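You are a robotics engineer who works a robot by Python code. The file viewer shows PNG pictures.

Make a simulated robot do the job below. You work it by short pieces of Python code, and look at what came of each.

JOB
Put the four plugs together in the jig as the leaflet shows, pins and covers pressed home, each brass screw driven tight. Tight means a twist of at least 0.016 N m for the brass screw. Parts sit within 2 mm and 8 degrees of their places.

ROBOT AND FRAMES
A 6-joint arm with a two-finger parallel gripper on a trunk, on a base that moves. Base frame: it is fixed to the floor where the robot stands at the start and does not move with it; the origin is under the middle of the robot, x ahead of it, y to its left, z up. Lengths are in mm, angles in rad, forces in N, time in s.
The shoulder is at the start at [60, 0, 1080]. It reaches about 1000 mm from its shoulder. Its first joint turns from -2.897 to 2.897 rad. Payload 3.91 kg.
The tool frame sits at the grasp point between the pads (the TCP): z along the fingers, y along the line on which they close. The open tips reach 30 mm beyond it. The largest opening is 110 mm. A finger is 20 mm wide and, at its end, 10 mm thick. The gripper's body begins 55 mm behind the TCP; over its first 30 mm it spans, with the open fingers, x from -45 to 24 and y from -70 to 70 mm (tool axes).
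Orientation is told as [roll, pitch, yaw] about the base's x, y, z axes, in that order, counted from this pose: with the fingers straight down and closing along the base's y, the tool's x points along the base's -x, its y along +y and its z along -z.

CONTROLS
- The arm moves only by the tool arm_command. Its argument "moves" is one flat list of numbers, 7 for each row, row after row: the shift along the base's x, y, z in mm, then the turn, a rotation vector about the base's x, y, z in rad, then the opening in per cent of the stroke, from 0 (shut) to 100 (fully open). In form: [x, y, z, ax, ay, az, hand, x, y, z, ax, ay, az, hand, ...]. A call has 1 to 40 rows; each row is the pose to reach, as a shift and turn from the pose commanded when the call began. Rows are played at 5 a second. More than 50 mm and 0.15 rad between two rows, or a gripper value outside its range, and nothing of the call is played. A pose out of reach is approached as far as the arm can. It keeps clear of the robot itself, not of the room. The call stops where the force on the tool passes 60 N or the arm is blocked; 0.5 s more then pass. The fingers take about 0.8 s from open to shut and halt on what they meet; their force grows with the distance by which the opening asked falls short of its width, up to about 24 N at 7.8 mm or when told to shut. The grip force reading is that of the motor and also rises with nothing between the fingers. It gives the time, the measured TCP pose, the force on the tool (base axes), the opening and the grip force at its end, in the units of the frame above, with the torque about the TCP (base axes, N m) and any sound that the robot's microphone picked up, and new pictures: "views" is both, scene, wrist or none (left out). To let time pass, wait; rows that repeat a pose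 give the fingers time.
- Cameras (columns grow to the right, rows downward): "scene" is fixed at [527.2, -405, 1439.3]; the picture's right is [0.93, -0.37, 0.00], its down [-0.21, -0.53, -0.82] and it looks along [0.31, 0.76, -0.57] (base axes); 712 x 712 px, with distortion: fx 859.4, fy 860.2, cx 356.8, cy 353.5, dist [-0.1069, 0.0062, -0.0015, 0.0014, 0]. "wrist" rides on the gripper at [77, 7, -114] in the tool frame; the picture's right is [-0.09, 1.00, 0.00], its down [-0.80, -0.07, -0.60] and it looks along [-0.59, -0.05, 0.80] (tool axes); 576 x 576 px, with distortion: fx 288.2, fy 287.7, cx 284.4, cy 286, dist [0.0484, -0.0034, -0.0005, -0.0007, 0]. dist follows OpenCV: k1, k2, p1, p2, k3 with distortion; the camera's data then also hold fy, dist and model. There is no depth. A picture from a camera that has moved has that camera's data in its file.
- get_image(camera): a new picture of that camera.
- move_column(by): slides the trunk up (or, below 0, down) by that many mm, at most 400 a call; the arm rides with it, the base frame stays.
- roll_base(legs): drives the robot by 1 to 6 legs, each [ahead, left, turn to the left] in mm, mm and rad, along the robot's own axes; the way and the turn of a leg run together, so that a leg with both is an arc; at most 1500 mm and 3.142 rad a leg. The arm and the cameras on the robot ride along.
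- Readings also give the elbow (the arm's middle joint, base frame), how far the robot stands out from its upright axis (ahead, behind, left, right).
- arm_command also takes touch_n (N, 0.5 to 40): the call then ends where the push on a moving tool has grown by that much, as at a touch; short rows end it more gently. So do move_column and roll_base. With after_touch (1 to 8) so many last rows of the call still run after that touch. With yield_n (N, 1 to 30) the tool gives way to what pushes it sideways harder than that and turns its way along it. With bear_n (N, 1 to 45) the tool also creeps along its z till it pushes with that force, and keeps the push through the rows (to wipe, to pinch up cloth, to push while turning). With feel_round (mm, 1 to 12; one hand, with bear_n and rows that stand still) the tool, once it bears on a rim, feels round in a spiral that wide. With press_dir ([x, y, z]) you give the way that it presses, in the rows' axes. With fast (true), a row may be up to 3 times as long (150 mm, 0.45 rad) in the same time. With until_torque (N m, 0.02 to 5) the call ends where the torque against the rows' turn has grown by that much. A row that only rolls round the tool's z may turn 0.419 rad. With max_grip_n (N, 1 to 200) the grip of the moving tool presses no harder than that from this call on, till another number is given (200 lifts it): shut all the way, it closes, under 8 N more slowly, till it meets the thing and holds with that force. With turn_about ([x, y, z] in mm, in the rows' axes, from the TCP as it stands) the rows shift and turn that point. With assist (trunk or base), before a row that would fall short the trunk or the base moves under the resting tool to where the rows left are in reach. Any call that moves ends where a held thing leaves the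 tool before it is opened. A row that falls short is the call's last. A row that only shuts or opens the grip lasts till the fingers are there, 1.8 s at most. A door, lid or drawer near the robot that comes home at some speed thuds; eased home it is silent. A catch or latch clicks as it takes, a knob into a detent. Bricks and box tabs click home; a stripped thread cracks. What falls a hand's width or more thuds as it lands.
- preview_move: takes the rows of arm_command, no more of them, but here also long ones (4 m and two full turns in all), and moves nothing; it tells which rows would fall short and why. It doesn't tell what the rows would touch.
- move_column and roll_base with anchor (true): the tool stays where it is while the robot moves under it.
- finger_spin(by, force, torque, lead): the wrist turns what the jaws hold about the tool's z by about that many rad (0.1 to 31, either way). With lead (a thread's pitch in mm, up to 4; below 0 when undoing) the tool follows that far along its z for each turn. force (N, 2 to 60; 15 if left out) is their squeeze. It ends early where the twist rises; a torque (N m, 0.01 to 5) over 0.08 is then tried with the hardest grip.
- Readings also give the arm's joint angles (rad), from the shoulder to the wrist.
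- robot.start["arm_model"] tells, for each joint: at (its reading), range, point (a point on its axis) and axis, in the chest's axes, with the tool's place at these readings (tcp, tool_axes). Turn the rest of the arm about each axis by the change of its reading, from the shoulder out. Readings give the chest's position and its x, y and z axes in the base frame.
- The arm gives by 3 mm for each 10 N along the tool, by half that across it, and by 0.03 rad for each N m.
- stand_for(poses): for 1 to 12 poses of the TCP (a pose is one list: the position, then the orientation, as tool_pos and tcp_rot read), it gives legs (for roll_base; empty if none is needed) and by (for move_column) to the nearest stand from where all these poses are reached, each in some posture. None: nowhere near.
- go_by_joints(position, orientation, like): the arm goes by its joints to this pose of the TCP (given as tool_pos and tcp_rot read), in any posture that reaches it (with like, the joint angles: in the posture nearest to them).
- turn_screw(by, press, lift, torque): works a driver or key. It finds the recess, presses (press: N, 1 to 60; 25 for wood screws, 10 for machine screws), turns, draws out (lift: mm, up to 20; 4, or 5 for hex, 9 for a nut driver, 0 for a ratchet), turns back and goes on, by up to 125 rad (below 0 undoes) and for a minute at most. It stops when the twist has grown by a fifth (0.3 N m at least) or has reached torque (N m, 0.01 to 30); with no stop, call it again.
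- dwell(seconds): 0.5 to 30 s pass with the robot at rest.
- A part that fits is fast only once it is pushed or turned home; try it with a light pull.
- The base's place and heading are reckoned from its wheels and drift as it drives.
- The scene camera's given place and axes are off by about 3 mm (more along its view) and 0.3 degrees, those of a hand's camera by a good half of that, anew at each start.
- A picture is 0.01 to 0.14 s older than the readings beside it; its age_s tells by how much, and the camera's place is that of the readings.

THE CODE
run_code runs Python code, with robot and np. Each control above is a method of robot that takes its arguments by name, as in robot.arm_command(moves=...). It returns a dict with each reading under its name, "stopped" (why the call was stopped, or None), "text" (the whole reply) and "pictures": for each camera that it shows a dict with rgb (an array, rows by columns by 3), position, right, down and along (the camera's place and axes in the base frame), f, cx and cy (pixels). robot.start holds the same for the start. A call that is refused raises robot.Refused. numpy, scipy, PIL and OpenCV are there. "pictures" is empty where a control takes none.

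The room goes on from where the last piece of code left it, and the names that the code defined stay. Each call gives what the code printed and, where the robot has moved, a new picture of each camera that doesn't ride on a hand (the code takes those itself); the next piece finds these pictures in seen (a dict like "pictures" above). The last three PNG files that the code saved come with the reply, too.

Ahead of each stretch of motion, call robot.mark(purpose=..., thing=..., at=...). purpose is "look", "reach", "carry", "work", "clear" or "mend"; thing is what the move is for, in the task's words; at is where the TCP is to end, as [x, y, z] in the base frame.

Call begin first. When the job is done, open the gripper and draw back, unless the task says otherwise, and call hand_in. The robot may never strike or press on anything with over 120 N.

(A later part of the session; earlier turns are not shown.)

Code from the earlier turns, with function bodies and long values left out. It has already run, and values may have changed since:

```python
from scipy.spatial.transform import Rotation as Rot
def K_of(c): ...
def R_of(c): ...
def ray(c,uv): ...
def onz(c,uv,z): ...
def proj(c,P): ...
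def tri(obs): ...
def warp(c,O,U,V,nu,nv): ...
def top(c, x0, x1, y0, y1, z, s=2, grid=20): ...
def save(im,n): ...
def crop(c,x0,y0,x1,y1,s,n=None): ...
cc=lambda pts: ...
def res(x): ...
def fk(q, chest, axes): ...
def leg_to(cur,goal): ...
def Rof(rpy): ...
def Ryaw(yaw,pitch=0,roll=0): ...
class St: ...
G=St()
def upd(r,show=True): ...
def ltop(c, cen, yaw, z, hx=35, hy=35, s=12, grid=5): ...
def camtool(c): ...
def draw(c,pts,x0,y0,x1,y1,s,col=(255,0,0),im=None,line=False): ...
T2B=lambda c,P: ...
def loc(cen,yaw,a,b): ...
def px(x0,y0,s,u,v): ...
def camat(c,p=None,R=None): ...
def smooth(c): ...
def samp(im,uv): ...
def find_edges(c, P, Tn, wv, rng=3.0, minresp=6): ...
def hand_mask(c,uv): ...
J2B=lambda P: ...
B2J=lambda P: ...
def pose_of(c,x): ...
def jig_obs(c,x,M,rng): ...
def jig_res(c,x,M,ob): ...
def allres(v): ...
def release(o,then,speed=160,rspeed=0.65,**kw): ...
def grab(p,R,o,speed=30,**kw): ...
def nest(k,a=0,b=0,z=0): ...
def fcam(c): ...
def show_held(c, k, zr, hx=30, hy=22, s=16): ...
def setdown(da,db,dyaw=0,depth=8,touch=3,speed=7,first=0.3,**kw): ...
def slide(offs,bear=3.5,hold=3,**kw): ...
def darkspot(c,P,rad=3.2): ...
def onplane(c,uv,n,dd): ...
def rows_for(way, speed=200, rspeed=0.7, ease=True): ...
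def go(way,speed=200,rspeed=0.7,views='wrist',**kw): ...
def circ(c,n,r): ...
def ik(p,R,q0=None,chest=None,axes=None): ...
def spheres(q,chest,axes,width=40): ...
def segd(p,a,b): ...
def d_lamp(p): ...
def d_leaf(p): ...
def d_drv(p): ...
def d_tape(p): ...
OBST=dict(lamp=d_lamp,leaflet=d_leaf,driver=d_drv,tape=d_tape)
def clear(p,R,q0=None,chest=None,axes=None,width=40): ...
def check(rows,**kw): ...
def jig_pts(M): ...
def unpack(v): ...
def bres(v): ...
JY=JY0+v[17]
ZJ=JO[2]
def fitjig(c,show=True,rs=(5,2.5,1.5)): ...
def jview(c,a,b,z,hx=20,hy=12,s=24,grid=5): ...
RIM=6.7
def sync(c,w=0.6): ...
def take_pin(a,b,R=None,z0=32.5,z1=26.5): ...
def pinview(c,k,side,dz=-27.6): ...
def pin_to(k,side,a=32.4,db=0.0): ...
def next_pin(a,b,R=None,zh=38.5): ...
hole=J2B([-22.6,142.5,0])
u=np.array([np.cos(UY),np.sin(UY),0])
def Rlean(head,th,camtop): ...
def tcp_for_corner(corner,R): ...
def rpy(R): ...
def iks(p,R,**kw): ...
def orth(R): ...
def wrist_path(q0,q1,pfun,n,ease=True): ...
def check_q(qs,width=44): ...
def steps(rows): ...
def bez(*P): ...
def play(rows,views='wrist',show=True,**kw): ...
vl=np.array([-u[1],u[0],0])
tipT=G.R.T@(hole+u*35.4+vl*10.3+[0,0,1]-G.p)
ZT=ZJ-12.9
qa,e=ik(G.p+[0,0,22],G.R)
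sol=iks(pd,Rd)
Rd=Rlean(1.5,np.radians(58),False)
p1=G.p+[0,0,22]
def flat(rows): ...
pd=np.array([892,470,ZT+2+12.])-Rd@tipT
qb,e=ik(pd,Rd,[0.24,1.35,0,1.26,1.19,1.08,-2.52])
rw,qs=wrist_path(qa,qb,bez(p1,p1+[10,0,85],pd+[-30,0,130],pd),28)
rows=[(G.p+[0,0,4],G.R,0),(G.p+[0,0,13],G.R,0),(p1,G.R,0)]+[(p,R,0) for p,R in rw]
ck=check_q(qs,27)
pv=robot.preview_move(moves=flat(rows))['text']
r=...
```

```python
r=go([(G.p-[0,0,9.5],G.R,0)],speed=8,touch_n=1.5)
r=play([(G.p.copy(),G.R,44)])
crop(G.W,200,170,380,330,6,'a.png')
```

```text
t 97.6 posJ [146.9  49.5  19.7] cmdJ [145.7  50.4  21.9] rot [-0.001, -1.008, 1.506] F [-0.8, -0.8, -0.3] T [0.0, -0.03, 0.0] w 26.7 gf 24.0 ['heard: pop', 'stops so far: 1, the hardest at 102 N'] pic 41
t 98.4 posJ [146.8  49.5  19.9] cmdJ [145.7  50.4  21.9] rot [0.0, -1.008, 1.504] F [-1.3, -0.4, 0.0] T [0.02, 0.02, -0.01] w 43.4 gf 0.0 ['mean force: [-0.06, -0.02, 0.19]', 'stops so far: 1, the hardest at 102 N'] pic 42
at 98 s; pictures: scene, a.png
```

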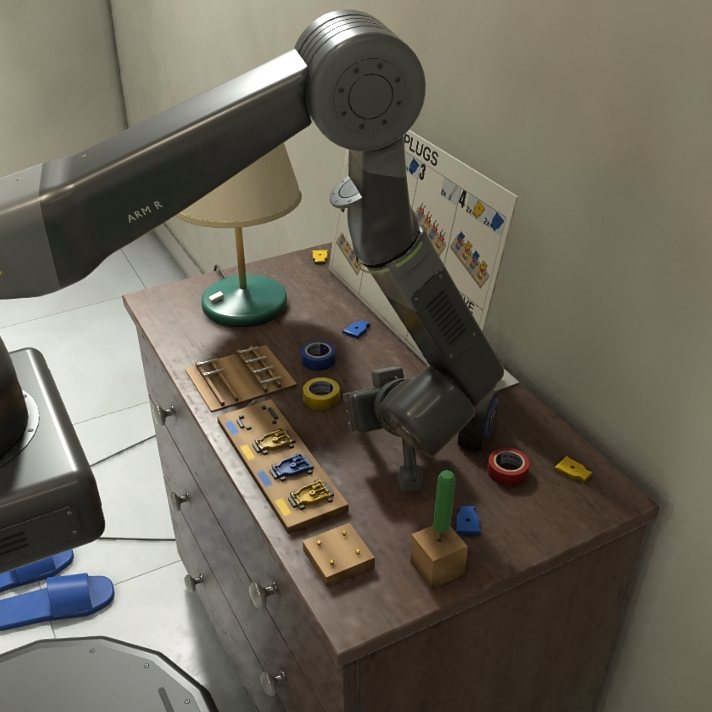

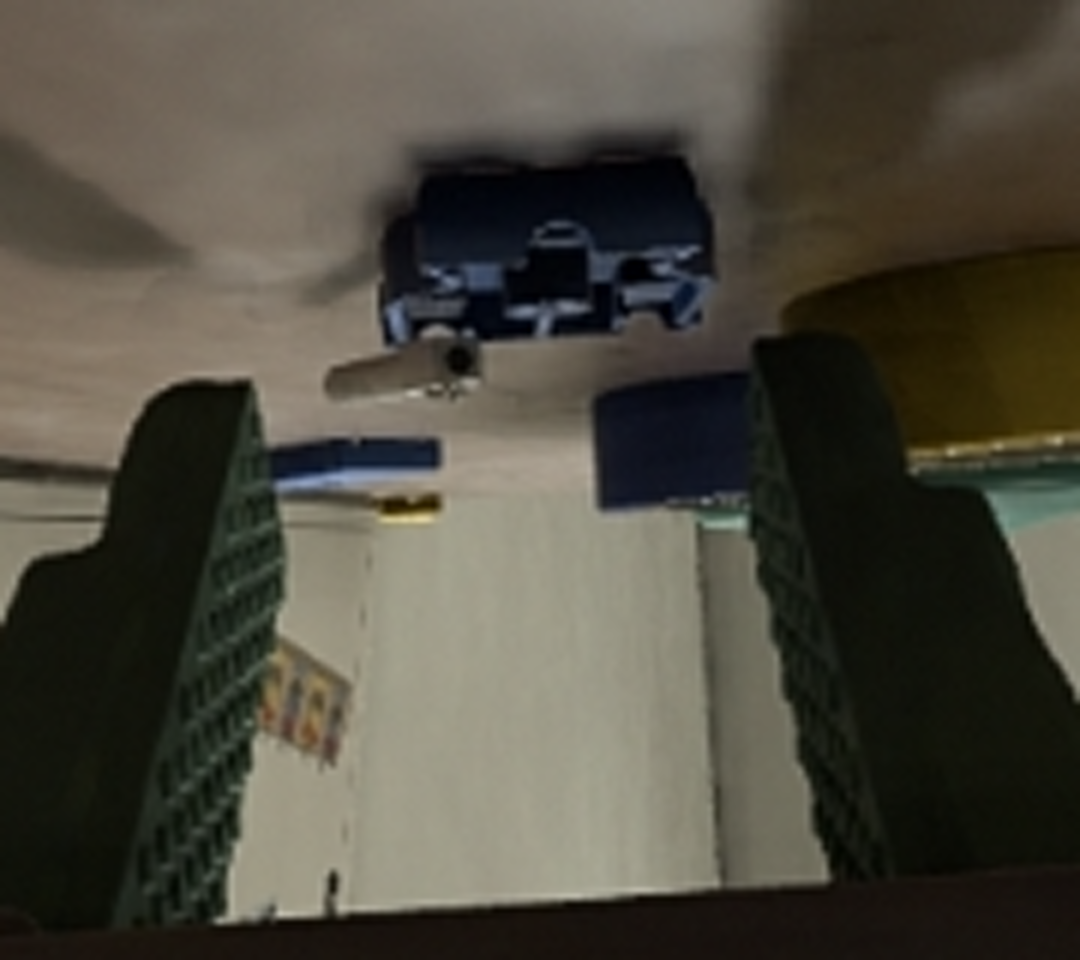

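```python
Rv=Ryaw(1.5); pv_=np.array([884,448,ZT+56]); p1=G.p+[0,0,15]
qa,e=ik(p1,G.R); qb,e=ik(pv_,Rv,[0,1.1,0,1.5,0,.5,-1.5]); print(qa.round(2),qb.round(2))
rw,qs=wrist_path(qa,qb,bez(p1,p1+[0,0,25],pv_+[0,-5,25],pv_),10)
rows=[(G.p+[0,0,5],G.R,44),(p1,G.R,44)]+[(p,R,44) for p,R in rw]; rows[-1]=(pv_,Rv,44)
ck=check_q(qs,44);print(steps(rows),ck); pv=robot.preview_move(moves=flat(rows))['text'];print(pv)
if pv.startswith('every row') and min(ck[k][0] for k in OBST)>12:
    robot.mark(purpose='mend',thing='blue plug base and its loose pin',at=list(pv_))
    r=play(rows);print(r['joint angles'])
    save(np.hstack([ltop(camat(G.W,G.W['tp'],G.W['tR']),G.W['tp'],1.5,ZT+z,hx=42,hy=28,s=14) for z in(6.7,2)]),'a.png')
    crop(G.W,220,170,350,300,8,'b.png')
```

```text
[ 0.25  1.34  0.    1.29  1.23  1.12 -2.57] [-0.24  1.15  0.    1.48 -0.    0.51 -1.14]
(np.float64(10.0), np.float64(0.154)) {'lamp': (143, 'forearm', 9), 'leaflet': (83, 'body', 6), 'driver': (53, 'wrist', 0), 'tape': (24, 'body', 0), 'table': (-1, 'finger', 9)}
every row is in reach
Traceback (most recent call last):
  File "code58", line 9, in <module>
    r=play(rows);print(r['joint angles'])
  File "code52", line 4, in play
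    r=_play1(rows,views=views,show=show,**kw)
  File "code41", line 4, in play
    r=_play0(rows,views=views,show=False,**kw)
  File "code14", line 8, in play
    r=robot.arm_command(moves=flat(rows),views=views,**kw)
Refused: row 5 steps farther than a row can; nothing moved
at 98 s; pictures: scene
```

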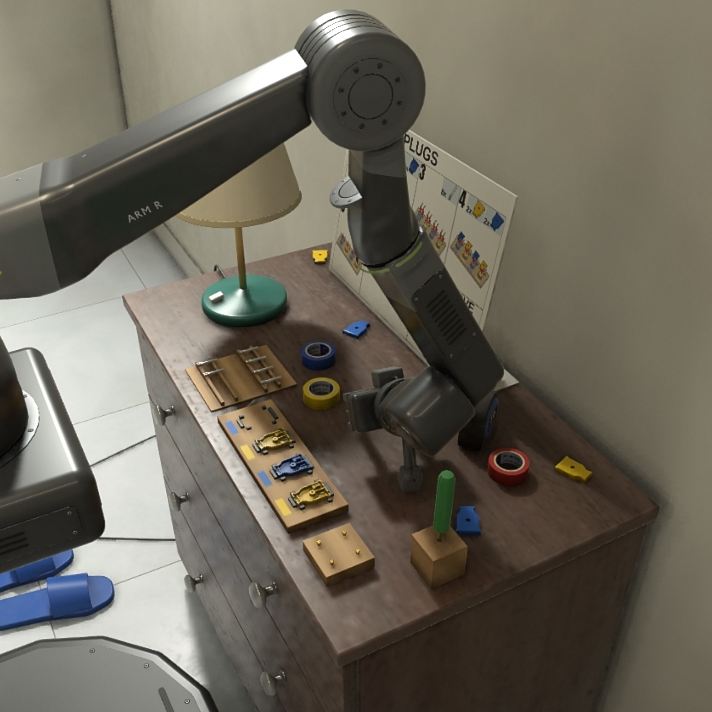

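```python
rw,qs=wrist_path(qa,qb,bez(p1,p1+[0,0,25],pv_+[0,-5,25],pv_),12)
rows=[(G.p+[0,0,5],G.R,44),(p1,G.R,44)]+[(p,R,44) for p,R in rw]; rows[-1]=(pv_,Rv,44)
print(steps(rows))
r=play(rows);print(r['joint angles'])
save(np.hstack([ltop(camat(G.W,G.W['tp'],G.W['tR']),G.W['tp'],1.5,ZT+z,hx=42,hy=28,s=14) for z in(6.7,2)]),'a.png')
crop(G.W,220,170,350,300,8,'b.png')
```

```text
(np.float64(10.0), np.float64(0.126))
t 101.5 posJ [153.4  77.1  41. ] cmdJ [152.   75.7  43.1] rot [0.007, 0.004, 1.505] F [-0.7, 0.1, 0.3] T [-0.04, 0.01, 0.05] w 43.4 gf 0.0 ['stops so far: 1, the hardest at 102 N'] pic 43
[-0.241, 1.157, 0.0, 1.475, -0.003, 0.515, -1.148]
at 102 s; pictures: scene, a.png, b.png
```

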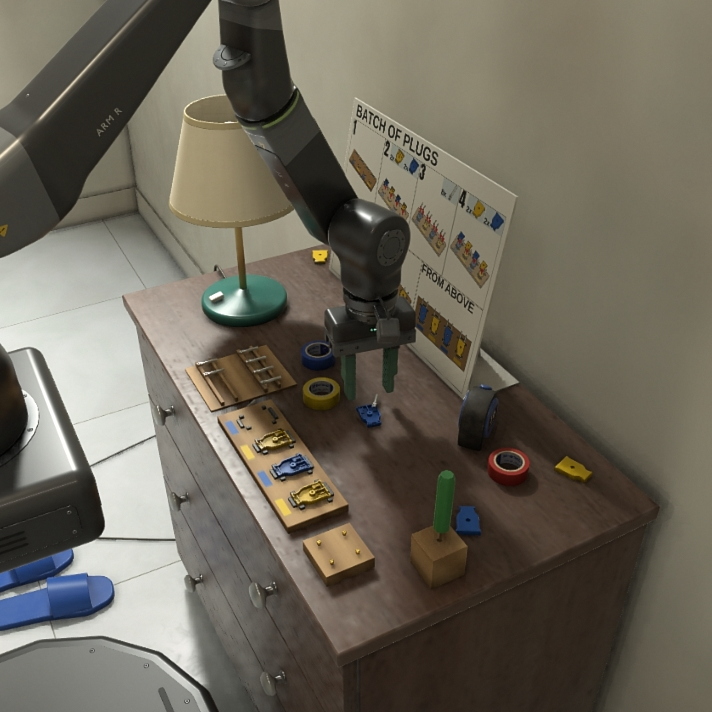

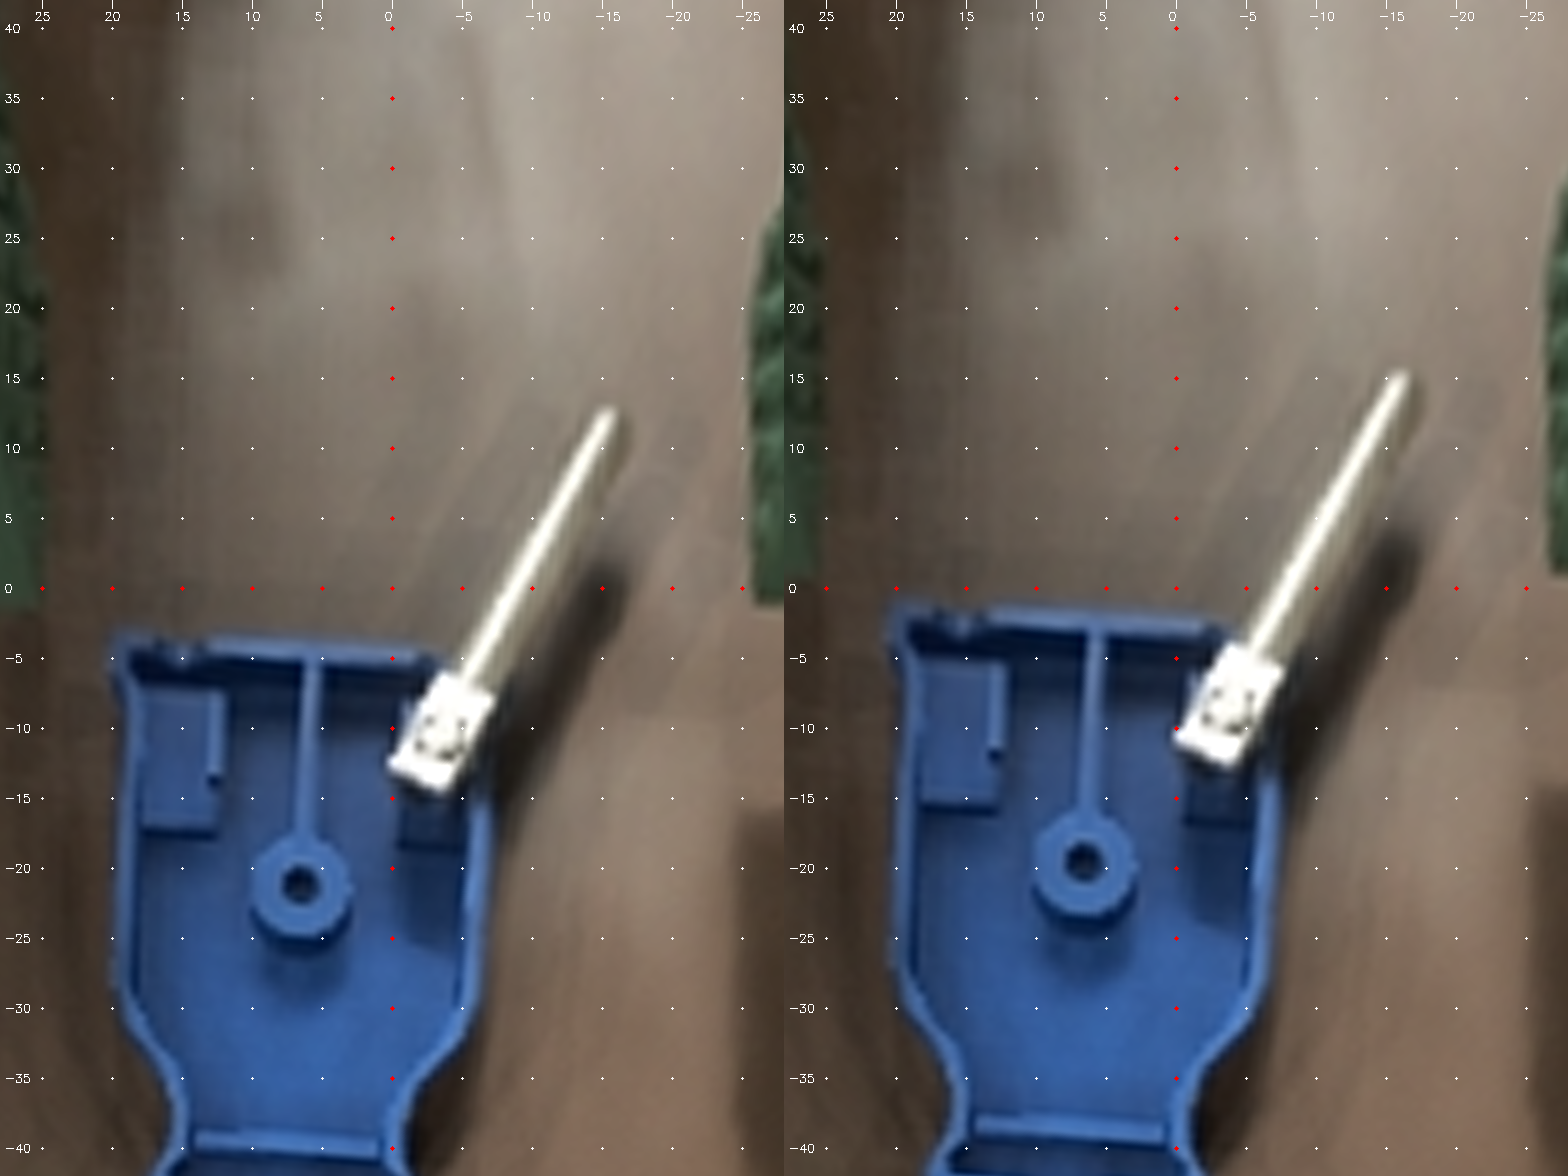

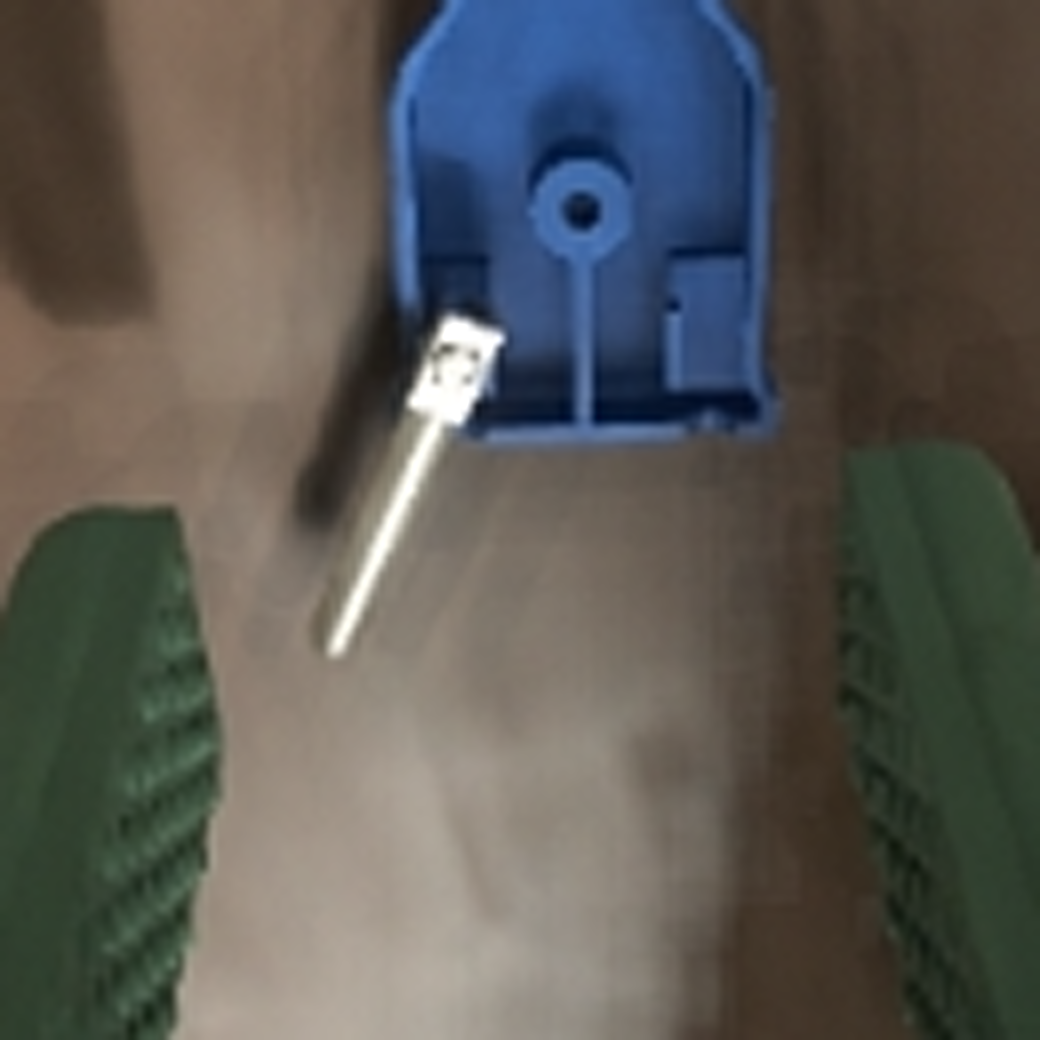

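```python
rc=lambda c:camat(c,c['tp'],c['tR'])
c2,c3=rc(G.pics[42]),rc(G.pics[43])
for nm,a,b in[('tip',(338,385),(336,640)),('wirehole',(459,358),(478,312)),('boss',(548,308),(581,210))]:
    P,e=tri([(c2,px(200,170,6,*a)),(c3,px(220,170,8,*b))]);print(nm,P.round(1),'h',round(P[2]-ZT,1),e)
crop(G.pics[42],245,190,325,245,18,'a.png');crop(G.pics[41],245,190,325,300,12,'b.png')
```

```text
tip [901.2 459.  707.9] h 8.0 [array([ 0.5, -0.1]), array([-0.5, -0. ])]
wirehole [885.5 433.8 709.4] h 9.5 [array([ 0.2, -0. ]), array([-0.2,  0. ])]
boss [877.2 428.7 706.6] h 6.8 [array([ 0.1, -0. ]), array([-0.1,  0. ])]
at 102 s; pictures: a.png, b.png
```

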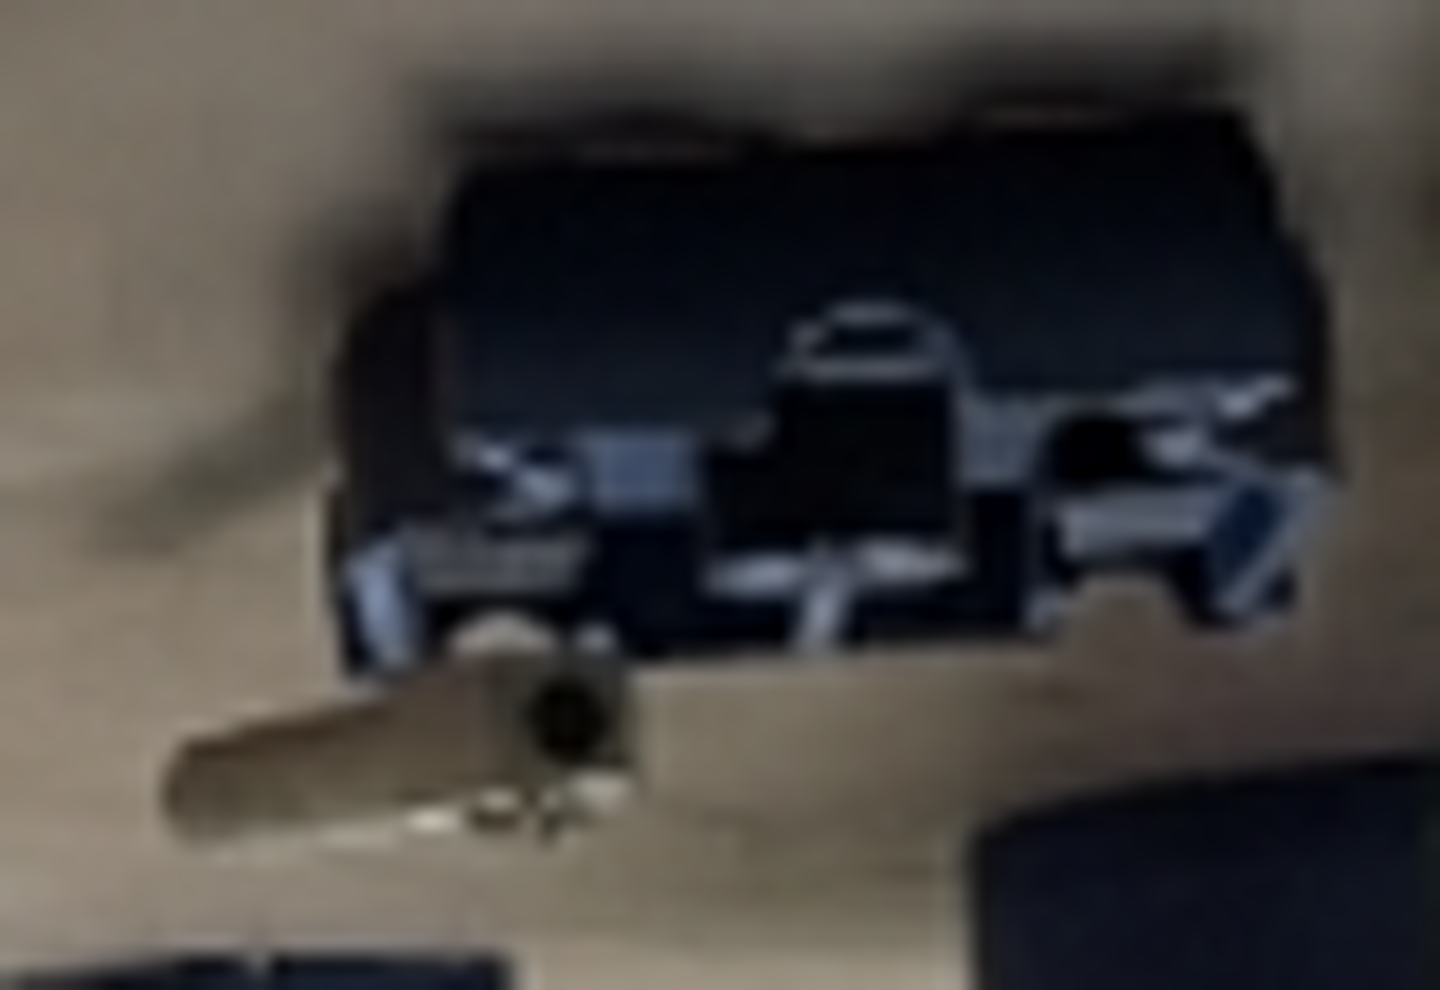

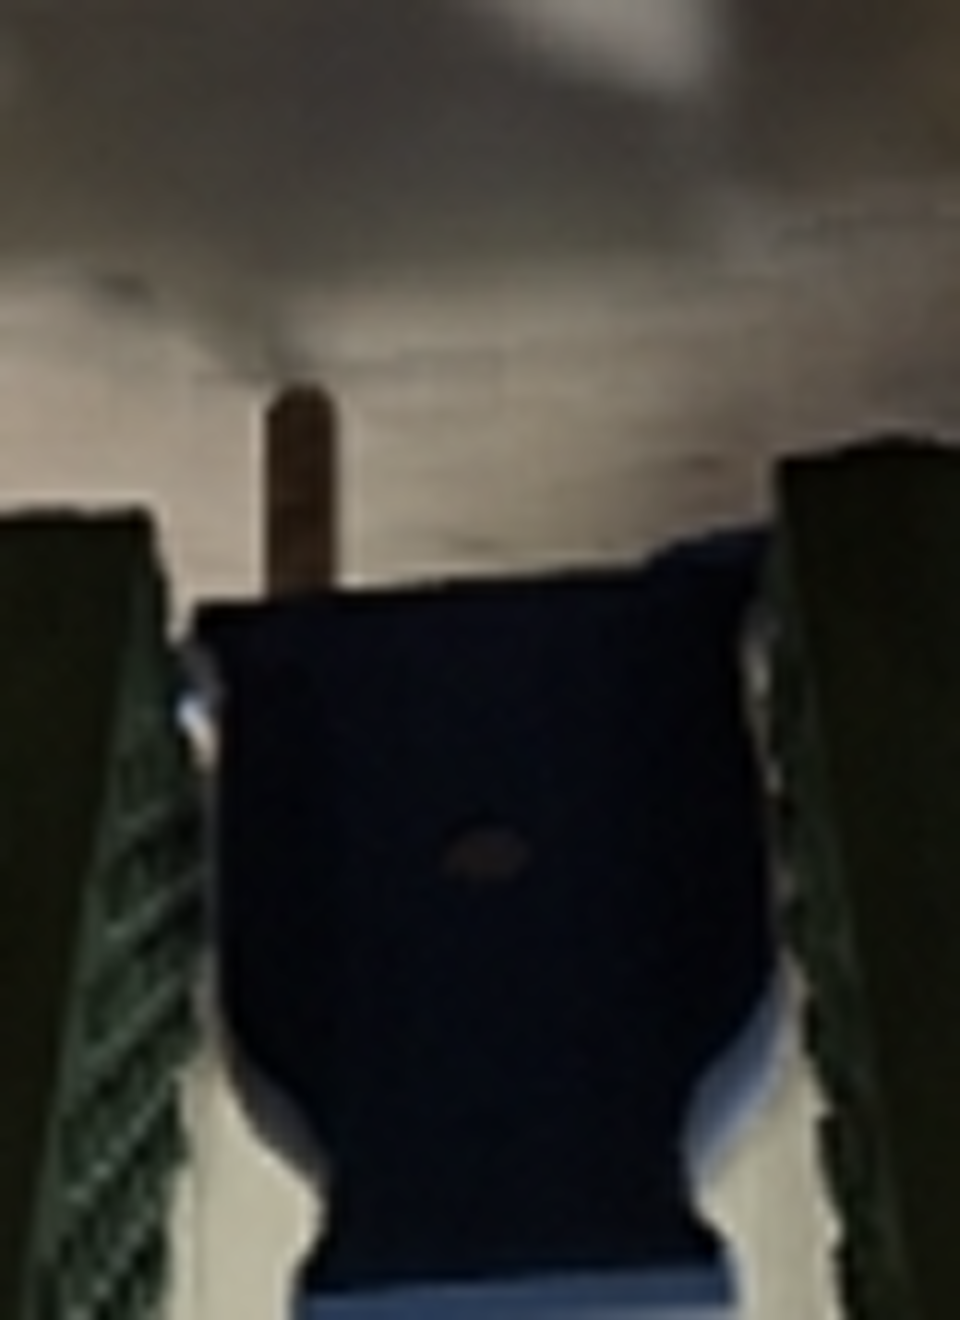

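```python
G.p=np.array(r['tool_pos']); 
pyaw=1.014; Rg=Ryaw(pyaw,0.045); ball=np.array([901.2,459.0,ZT+7.95]); fwd=-Rg[:,0]
pg=ball-fwd*4.6-Rg[:,2]*28.2+Rg[:,1]*0.25
robot.mark(purpose='mend',thing='loose pin',at=list(pg))
r=go([(pg+[0,0,9],Rg,14),(pg,Rg,14,25)],speed=60)
c=G.W; cam=rc(c)
b_=darkspot(cam,np.array([877.2,428.7,ZT+6.7]),2.8)
print('boss now',onz(cam,b_,ZT+6.7))
save(np.hstack([ltop(cam,c['tp'],pyaw,ZT+z,hx=36,hy=22,s=16) for z in(8,11.6)]),'a.png')
print(c['tp']-pg)
```

```text
t 103.2 posJ [167.6  82.4  23.4] cmdJ [168.1  82.4  23.4] rot [0.005, 0.05, 1.017] F [0.1, 0.3, 0.4] T [0.0, -0.02, 0.02] w 13.7 gf 0.1 ['stops so far: 1, the hardest at 102 N'] pic 44
boss now [877.06585965 429.06273826 706.58722042]
[-0.52966576 -0.00784626 -0.01560289]
at 103 s; pictures: scene, a.png
```

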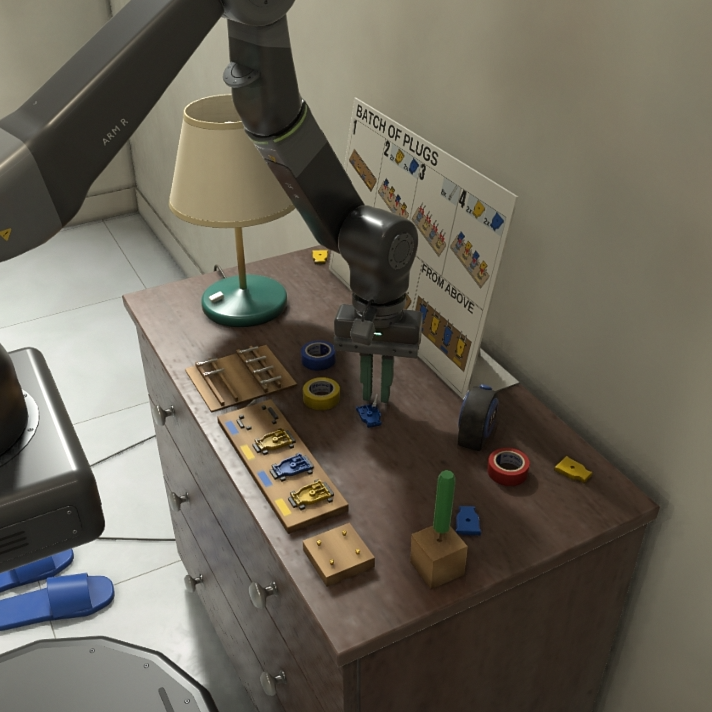

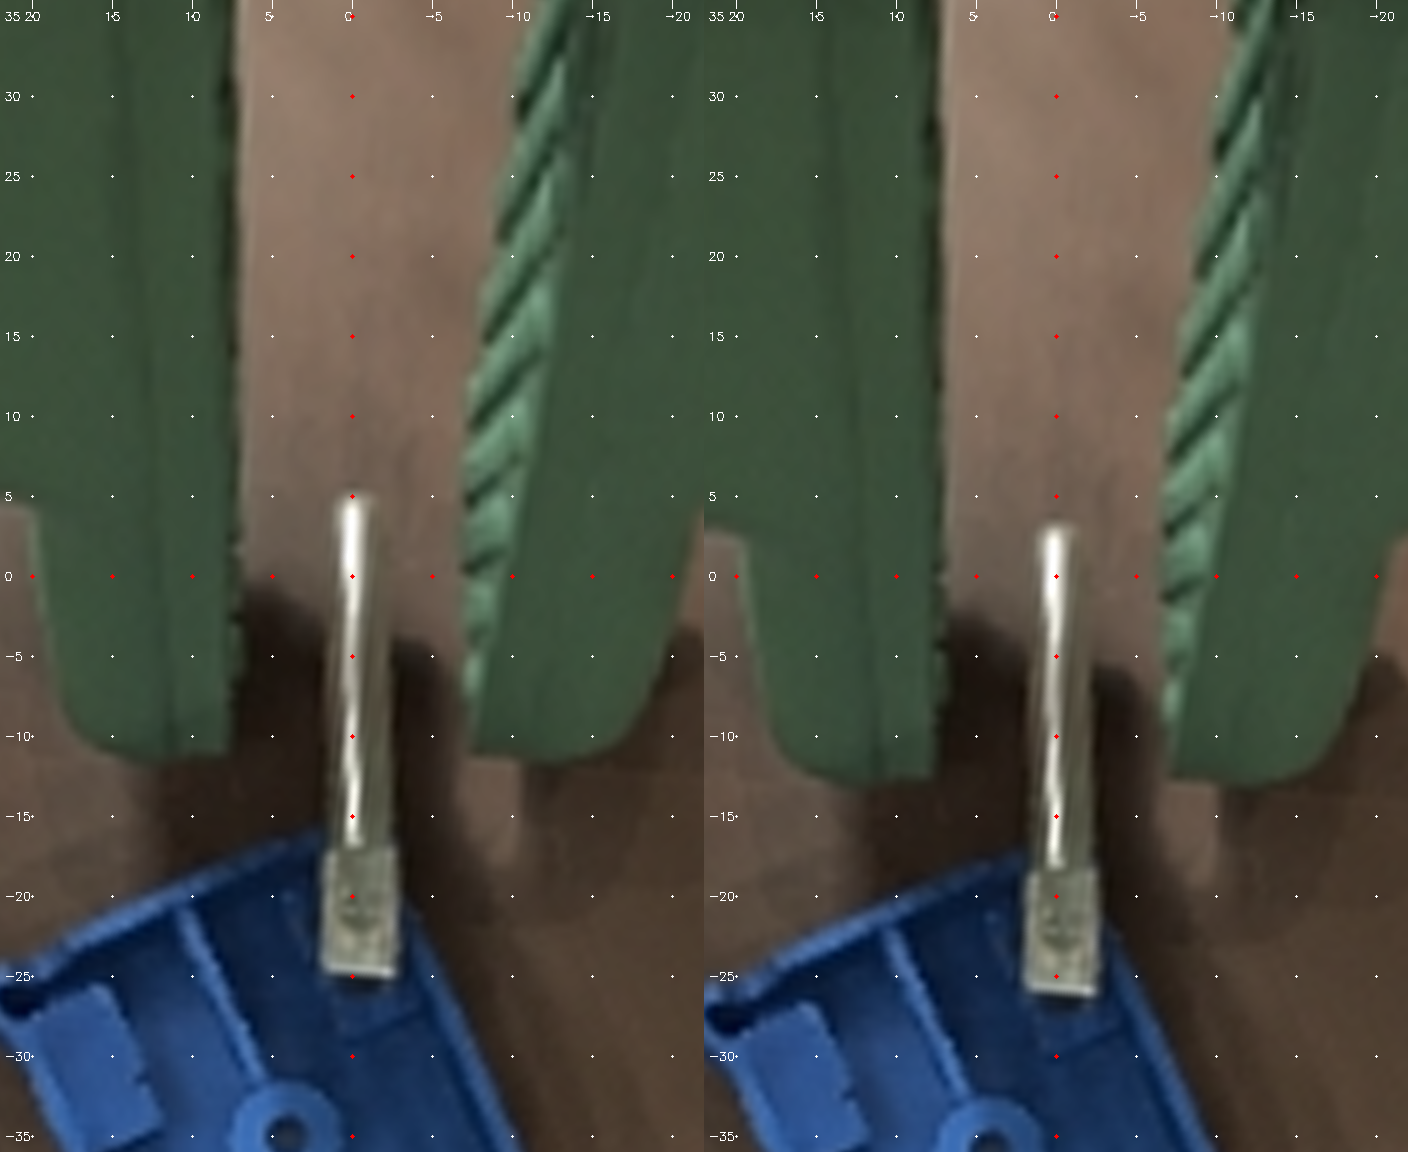

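```python
r=play([(G.p.copy(),G.R,0)])
assert 1.5<r['width']<4.5
r=pin_to(2,1,a=33.1,db=0.2)
```

```text
t 104.0 posJ [167.9  82.8  22.3] cmdJ [168.1  82.4  23.4] rot [0.004, 0.051, 1.02] F [-0.6, -0.4, 0.4] T [-0.03, -0.04, 0.04] w 2.7 gf 24.3 ['mean force: [0.13, 0.25, 0.12]', 'stops so far: 1, the hardest at 102 N'] pic 45
t 106.8 posJ [34.1 64.4 38.8] cmdJ [33.1 64.8 38.5] rot [0.002, 0.005, 0.113] F [0.3, 0.7, 1.1] T [-0.04, 0.0, 0.03] w 2.7 gf 24.1 ['stops so far: 1, the hardest at 102 N'] pic 46
jigfit n 198 med 0.076 dp [-0.67 -0.83  1.86] drot [0.0023 0.0054 0.0047] tcp in jig [32.43 63.96 40.36]
at 107 s; pictures: scene, a.png
```

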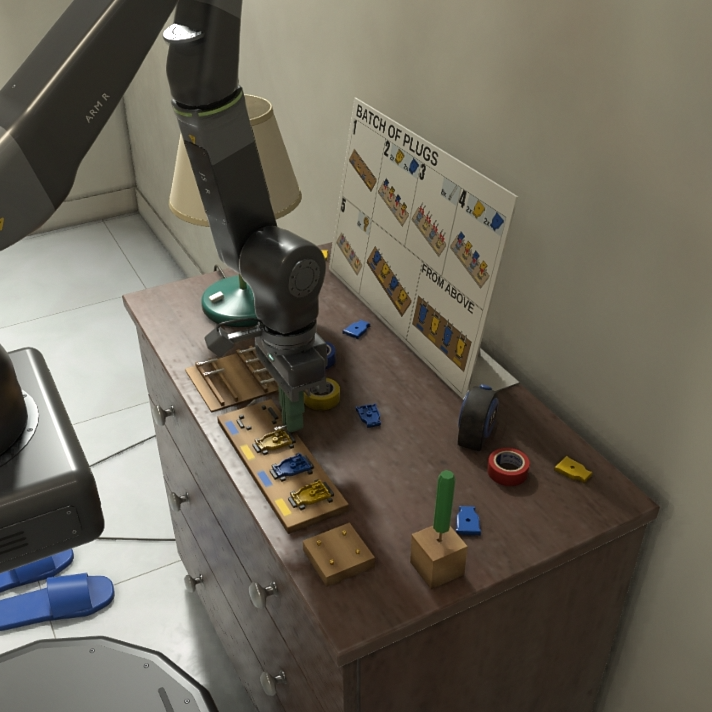

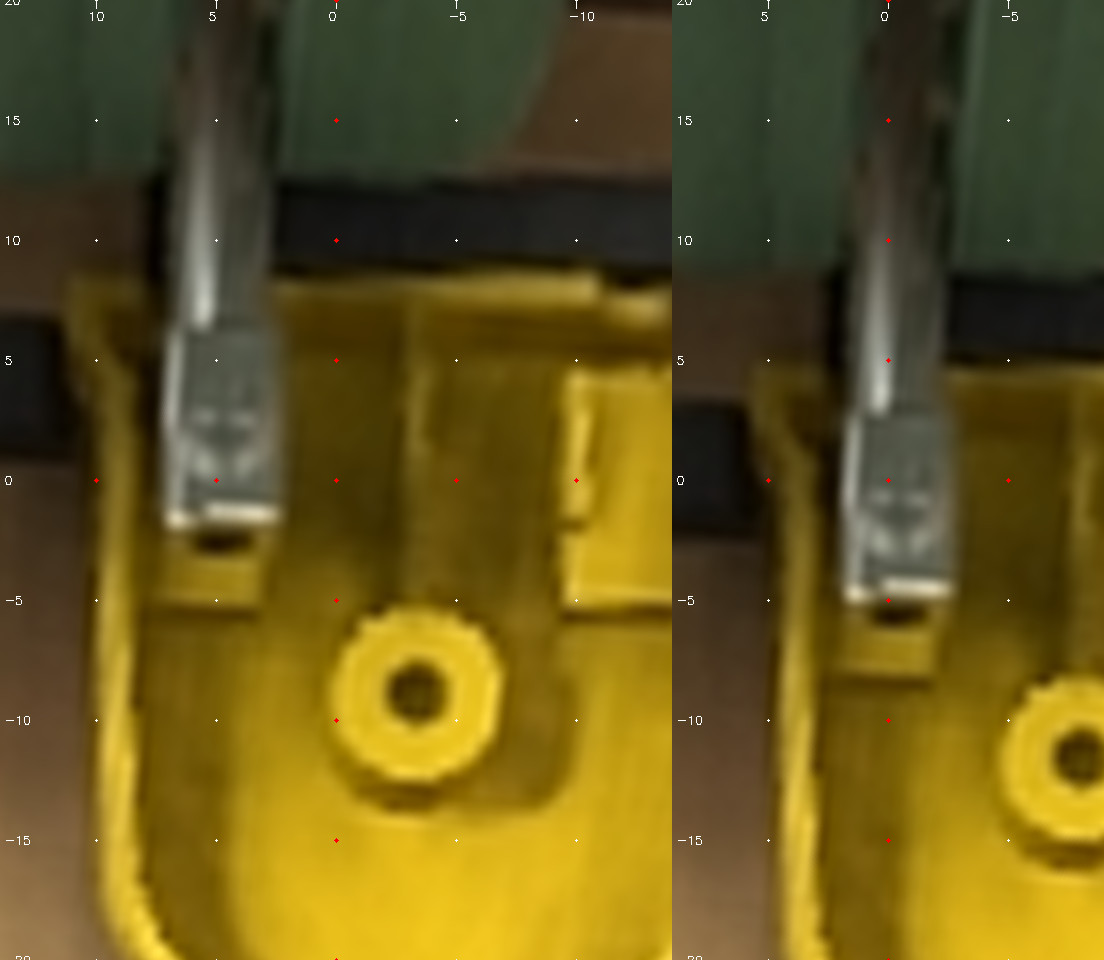

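```python
r=setdown(1.1,0.55,depth=9,touch=3,speed=6)
save(pinview(G.W,2,1),'a.png')
```

```text
t 109.3 posJ [34.1 65.8 33.6] cmdJ [34.2 65.3 33.6] rot [0.002, 0.005, 0.114] F [-0.2, -0.7, 1.0] T [-0.02, 0.02, 0.01] w 2.7 gf 23.8 ['heard: snap', 'stops so far: 1, the hardest at 102 N', 'stopped in row 10: the force on the tool changed by as much as was ask'] pic 47
jigfit n 189 med 0.071 dp [-0.25 -0.75  0.29] drot [0.0028 0.0053 0.0052] tcp in jig [33.95 64.59 33.91]
at 109 s; pictures: scene, a.png
```

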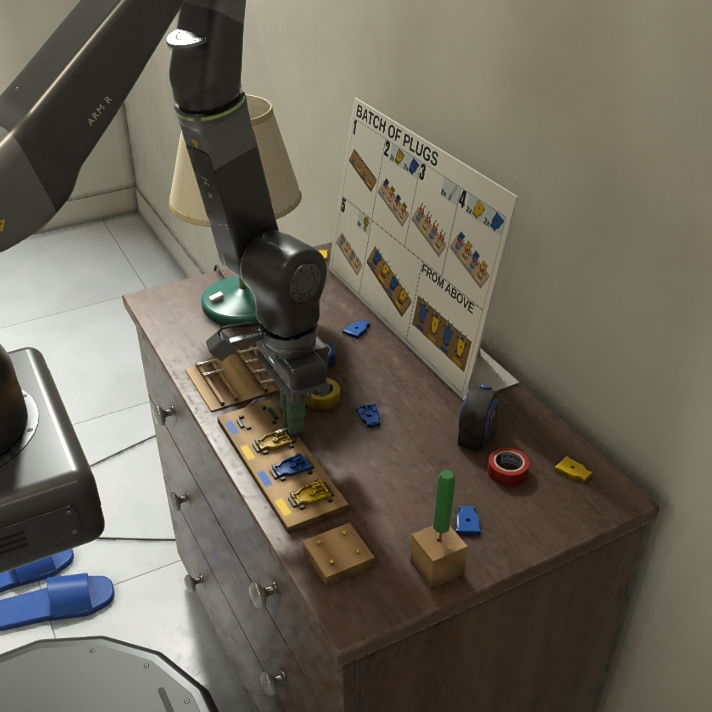

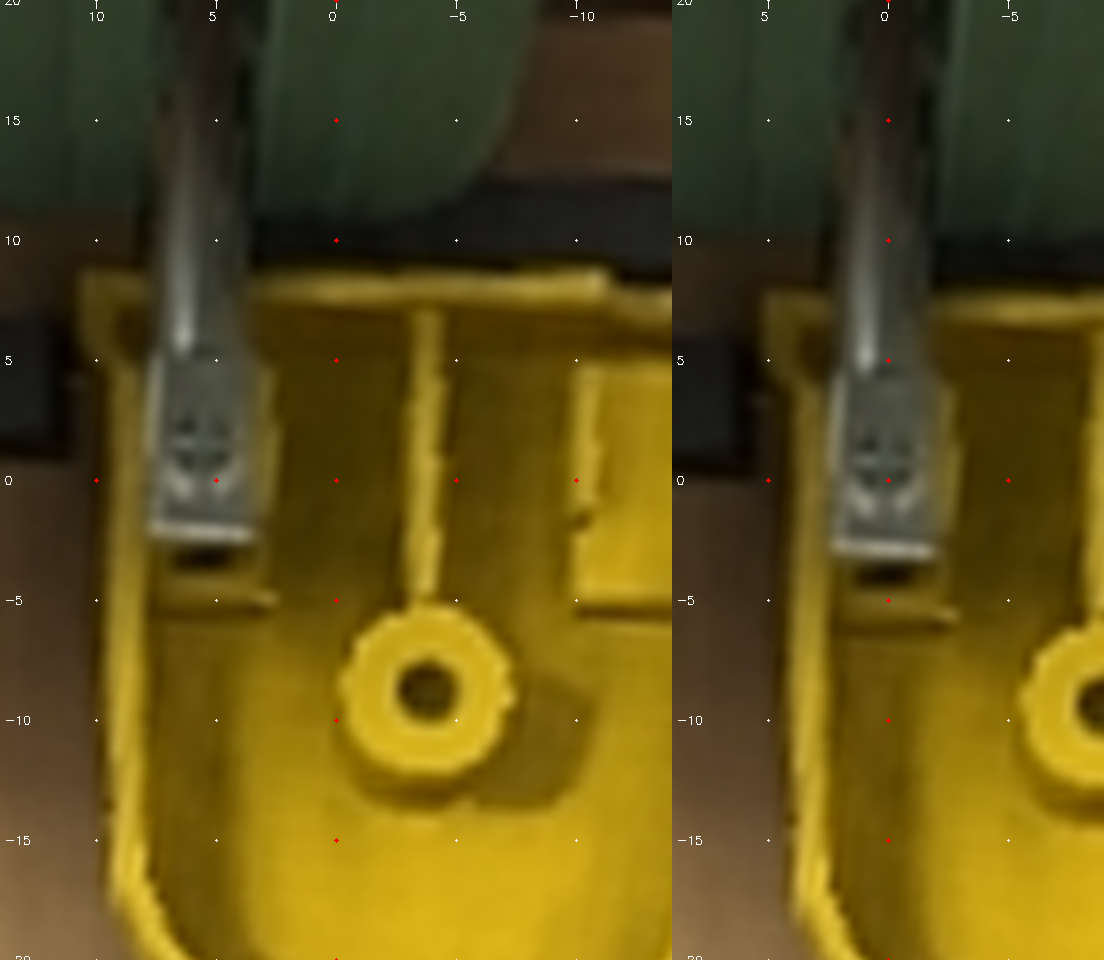

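```python
robot.mark(purpose='clear',thing='pin',at=list(G.p+[0,0,14]))
r=release(6.6,[(G.p+[0,0,14],G.R,6.6)],speed=50)
fitjig(G.W); A=jview(G.W,22,54.9+4,RIM,hx=30,hy=14,s=16)
yw=1.45; g=loc([877.1,428.9],yw,-1,0)
robot.mark(purpose='mend',thing='blue plug base',at=[g[0],g[1],731])
r=go([([g[0]-8,g[1]-2,762],Ryaw(yw-.1),42),([g[0],g[1],743],Ryaw(yw),42,90)],speed=200)
save(np.hstack([A,ltop(camat(G.W),g,yw,ZT+RIM,hx=30,hy=28,s=16)]),'a.png')
```

```text
t 110.3 posJ [33.3 64.3 47.4] cmdJ [34.2 65.3 47.6] rot [0.002, 0.005, 0.114] F [0.9, -0.3, 0.8] T [-0.02, -0.01, 0.01] w 7.1 gf 0.0 ['stops so far: 1, the hardest at 102 N'] pic 48
jigfit n 200 med 0.099 dp [-0.43 -0.48 -0.26] drot [0.002  0.0052 0.006 ] tcp in jig [33.77 64.86 47.35]
t 113.0 posJ [142.6  55.3  30.6] cmdJ [142.9  56.5  30.2] rot [0.005, 0.007, 1.452] F [0.1, 0.4, 0.5] T [0.0, -0.03, -0.02] w 42.4 gf 0.1 ['stops so far: 1, the hardest at 102 N'] pic 49
at 113 s; pictures: scene, a.png
```

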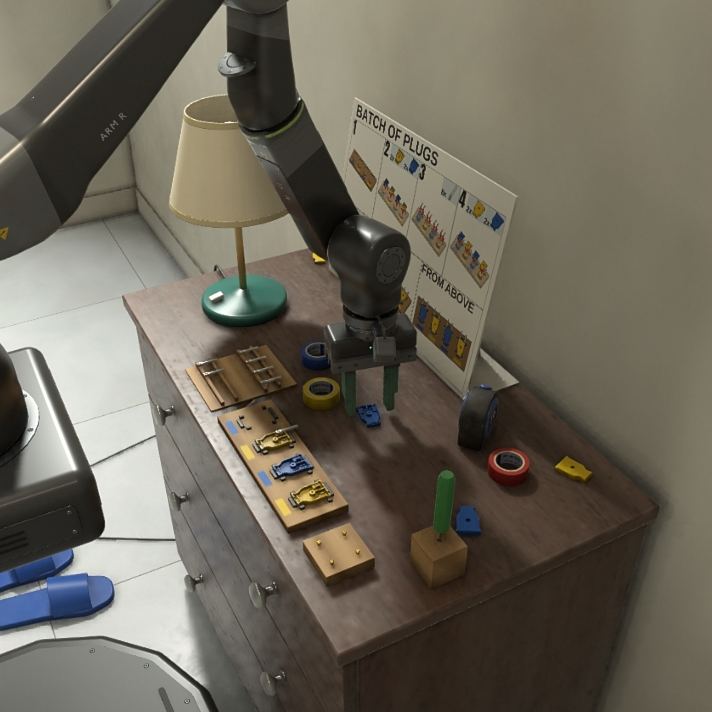

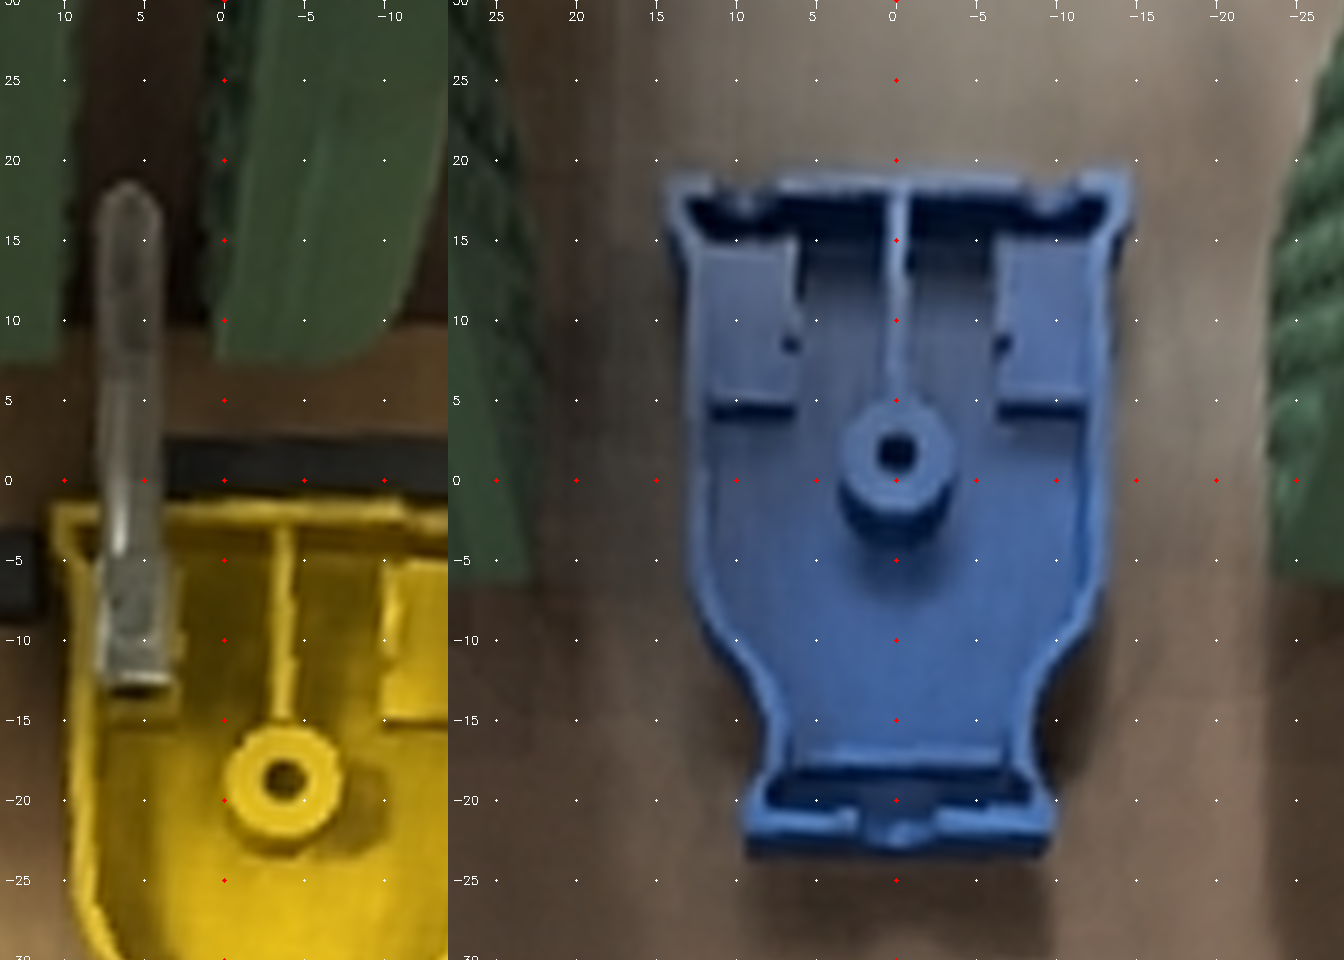

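```python
g2=loc(g,yw,0.5,0.3)
r=grab([g2[0],g2[1],730.7],Ryaw(yw),36)
t=nest(3,2.3,0.9,36.8)
robot.mark(purpose='mend',thing='blue plug base',at=list(t-[0,0,6]))
assert 24<r['width']<29
r=go([([g2[0]-3,g2[1],766],Ryaw(yw-.05),0),([t[0]+4,t[1],768],Ryaw(JY-.003),0),(t,Ryaw(JY-.003),0,70)],speed=170)
def show_held(c,k,zr,hx=30,hy=22,s=16):
    cam=fcam(c); return np.hstack([ltop(cam,nest(k),JY,ZJ+3.8,hx,hy,s),ltop(cam,nest(k),JY,c['fp'][2]+zr,hx,hy,s)])
fitjig(G.W); save(show_held(G.W,3,-24.2),'a.png')
save(jview(G.W,0,155,-10.6,hx=35,hy=22,s=16),'b.png')
```

```text
t 114.7 posJ [142.4  57.3  18.2] cmdJ [142.7  57.1  17.9] rot [0.005, 0.0, 1.45] F [-0.8, 0.2, 0.3] T [0.01, -0.01, 0.0] w 26.7 gf 24.2 ['stops so far: 1, the hardest at 102 N'] pic 50
t 117.8 posJ [  0.2 110.7  36.3] cmdJ [  2.3 110.7  36.8] rot [-0.001, 0.002, 0.108] F [0.4, 0.0, -0.2] T [0.04, -0.01, 0.0] w 26.7 gf 24.0 ['stops so far: 1, the hardest at 102 N'] pic 51
jigfit n 151 med 0.087 dp [-1.42  0.75 -0.39] drot [-0.0046  0.0014  0.002 ] tcp in jig [  0.88 111.43  36.41]
at 118 s; pictures: scene, a.png, b.png
```

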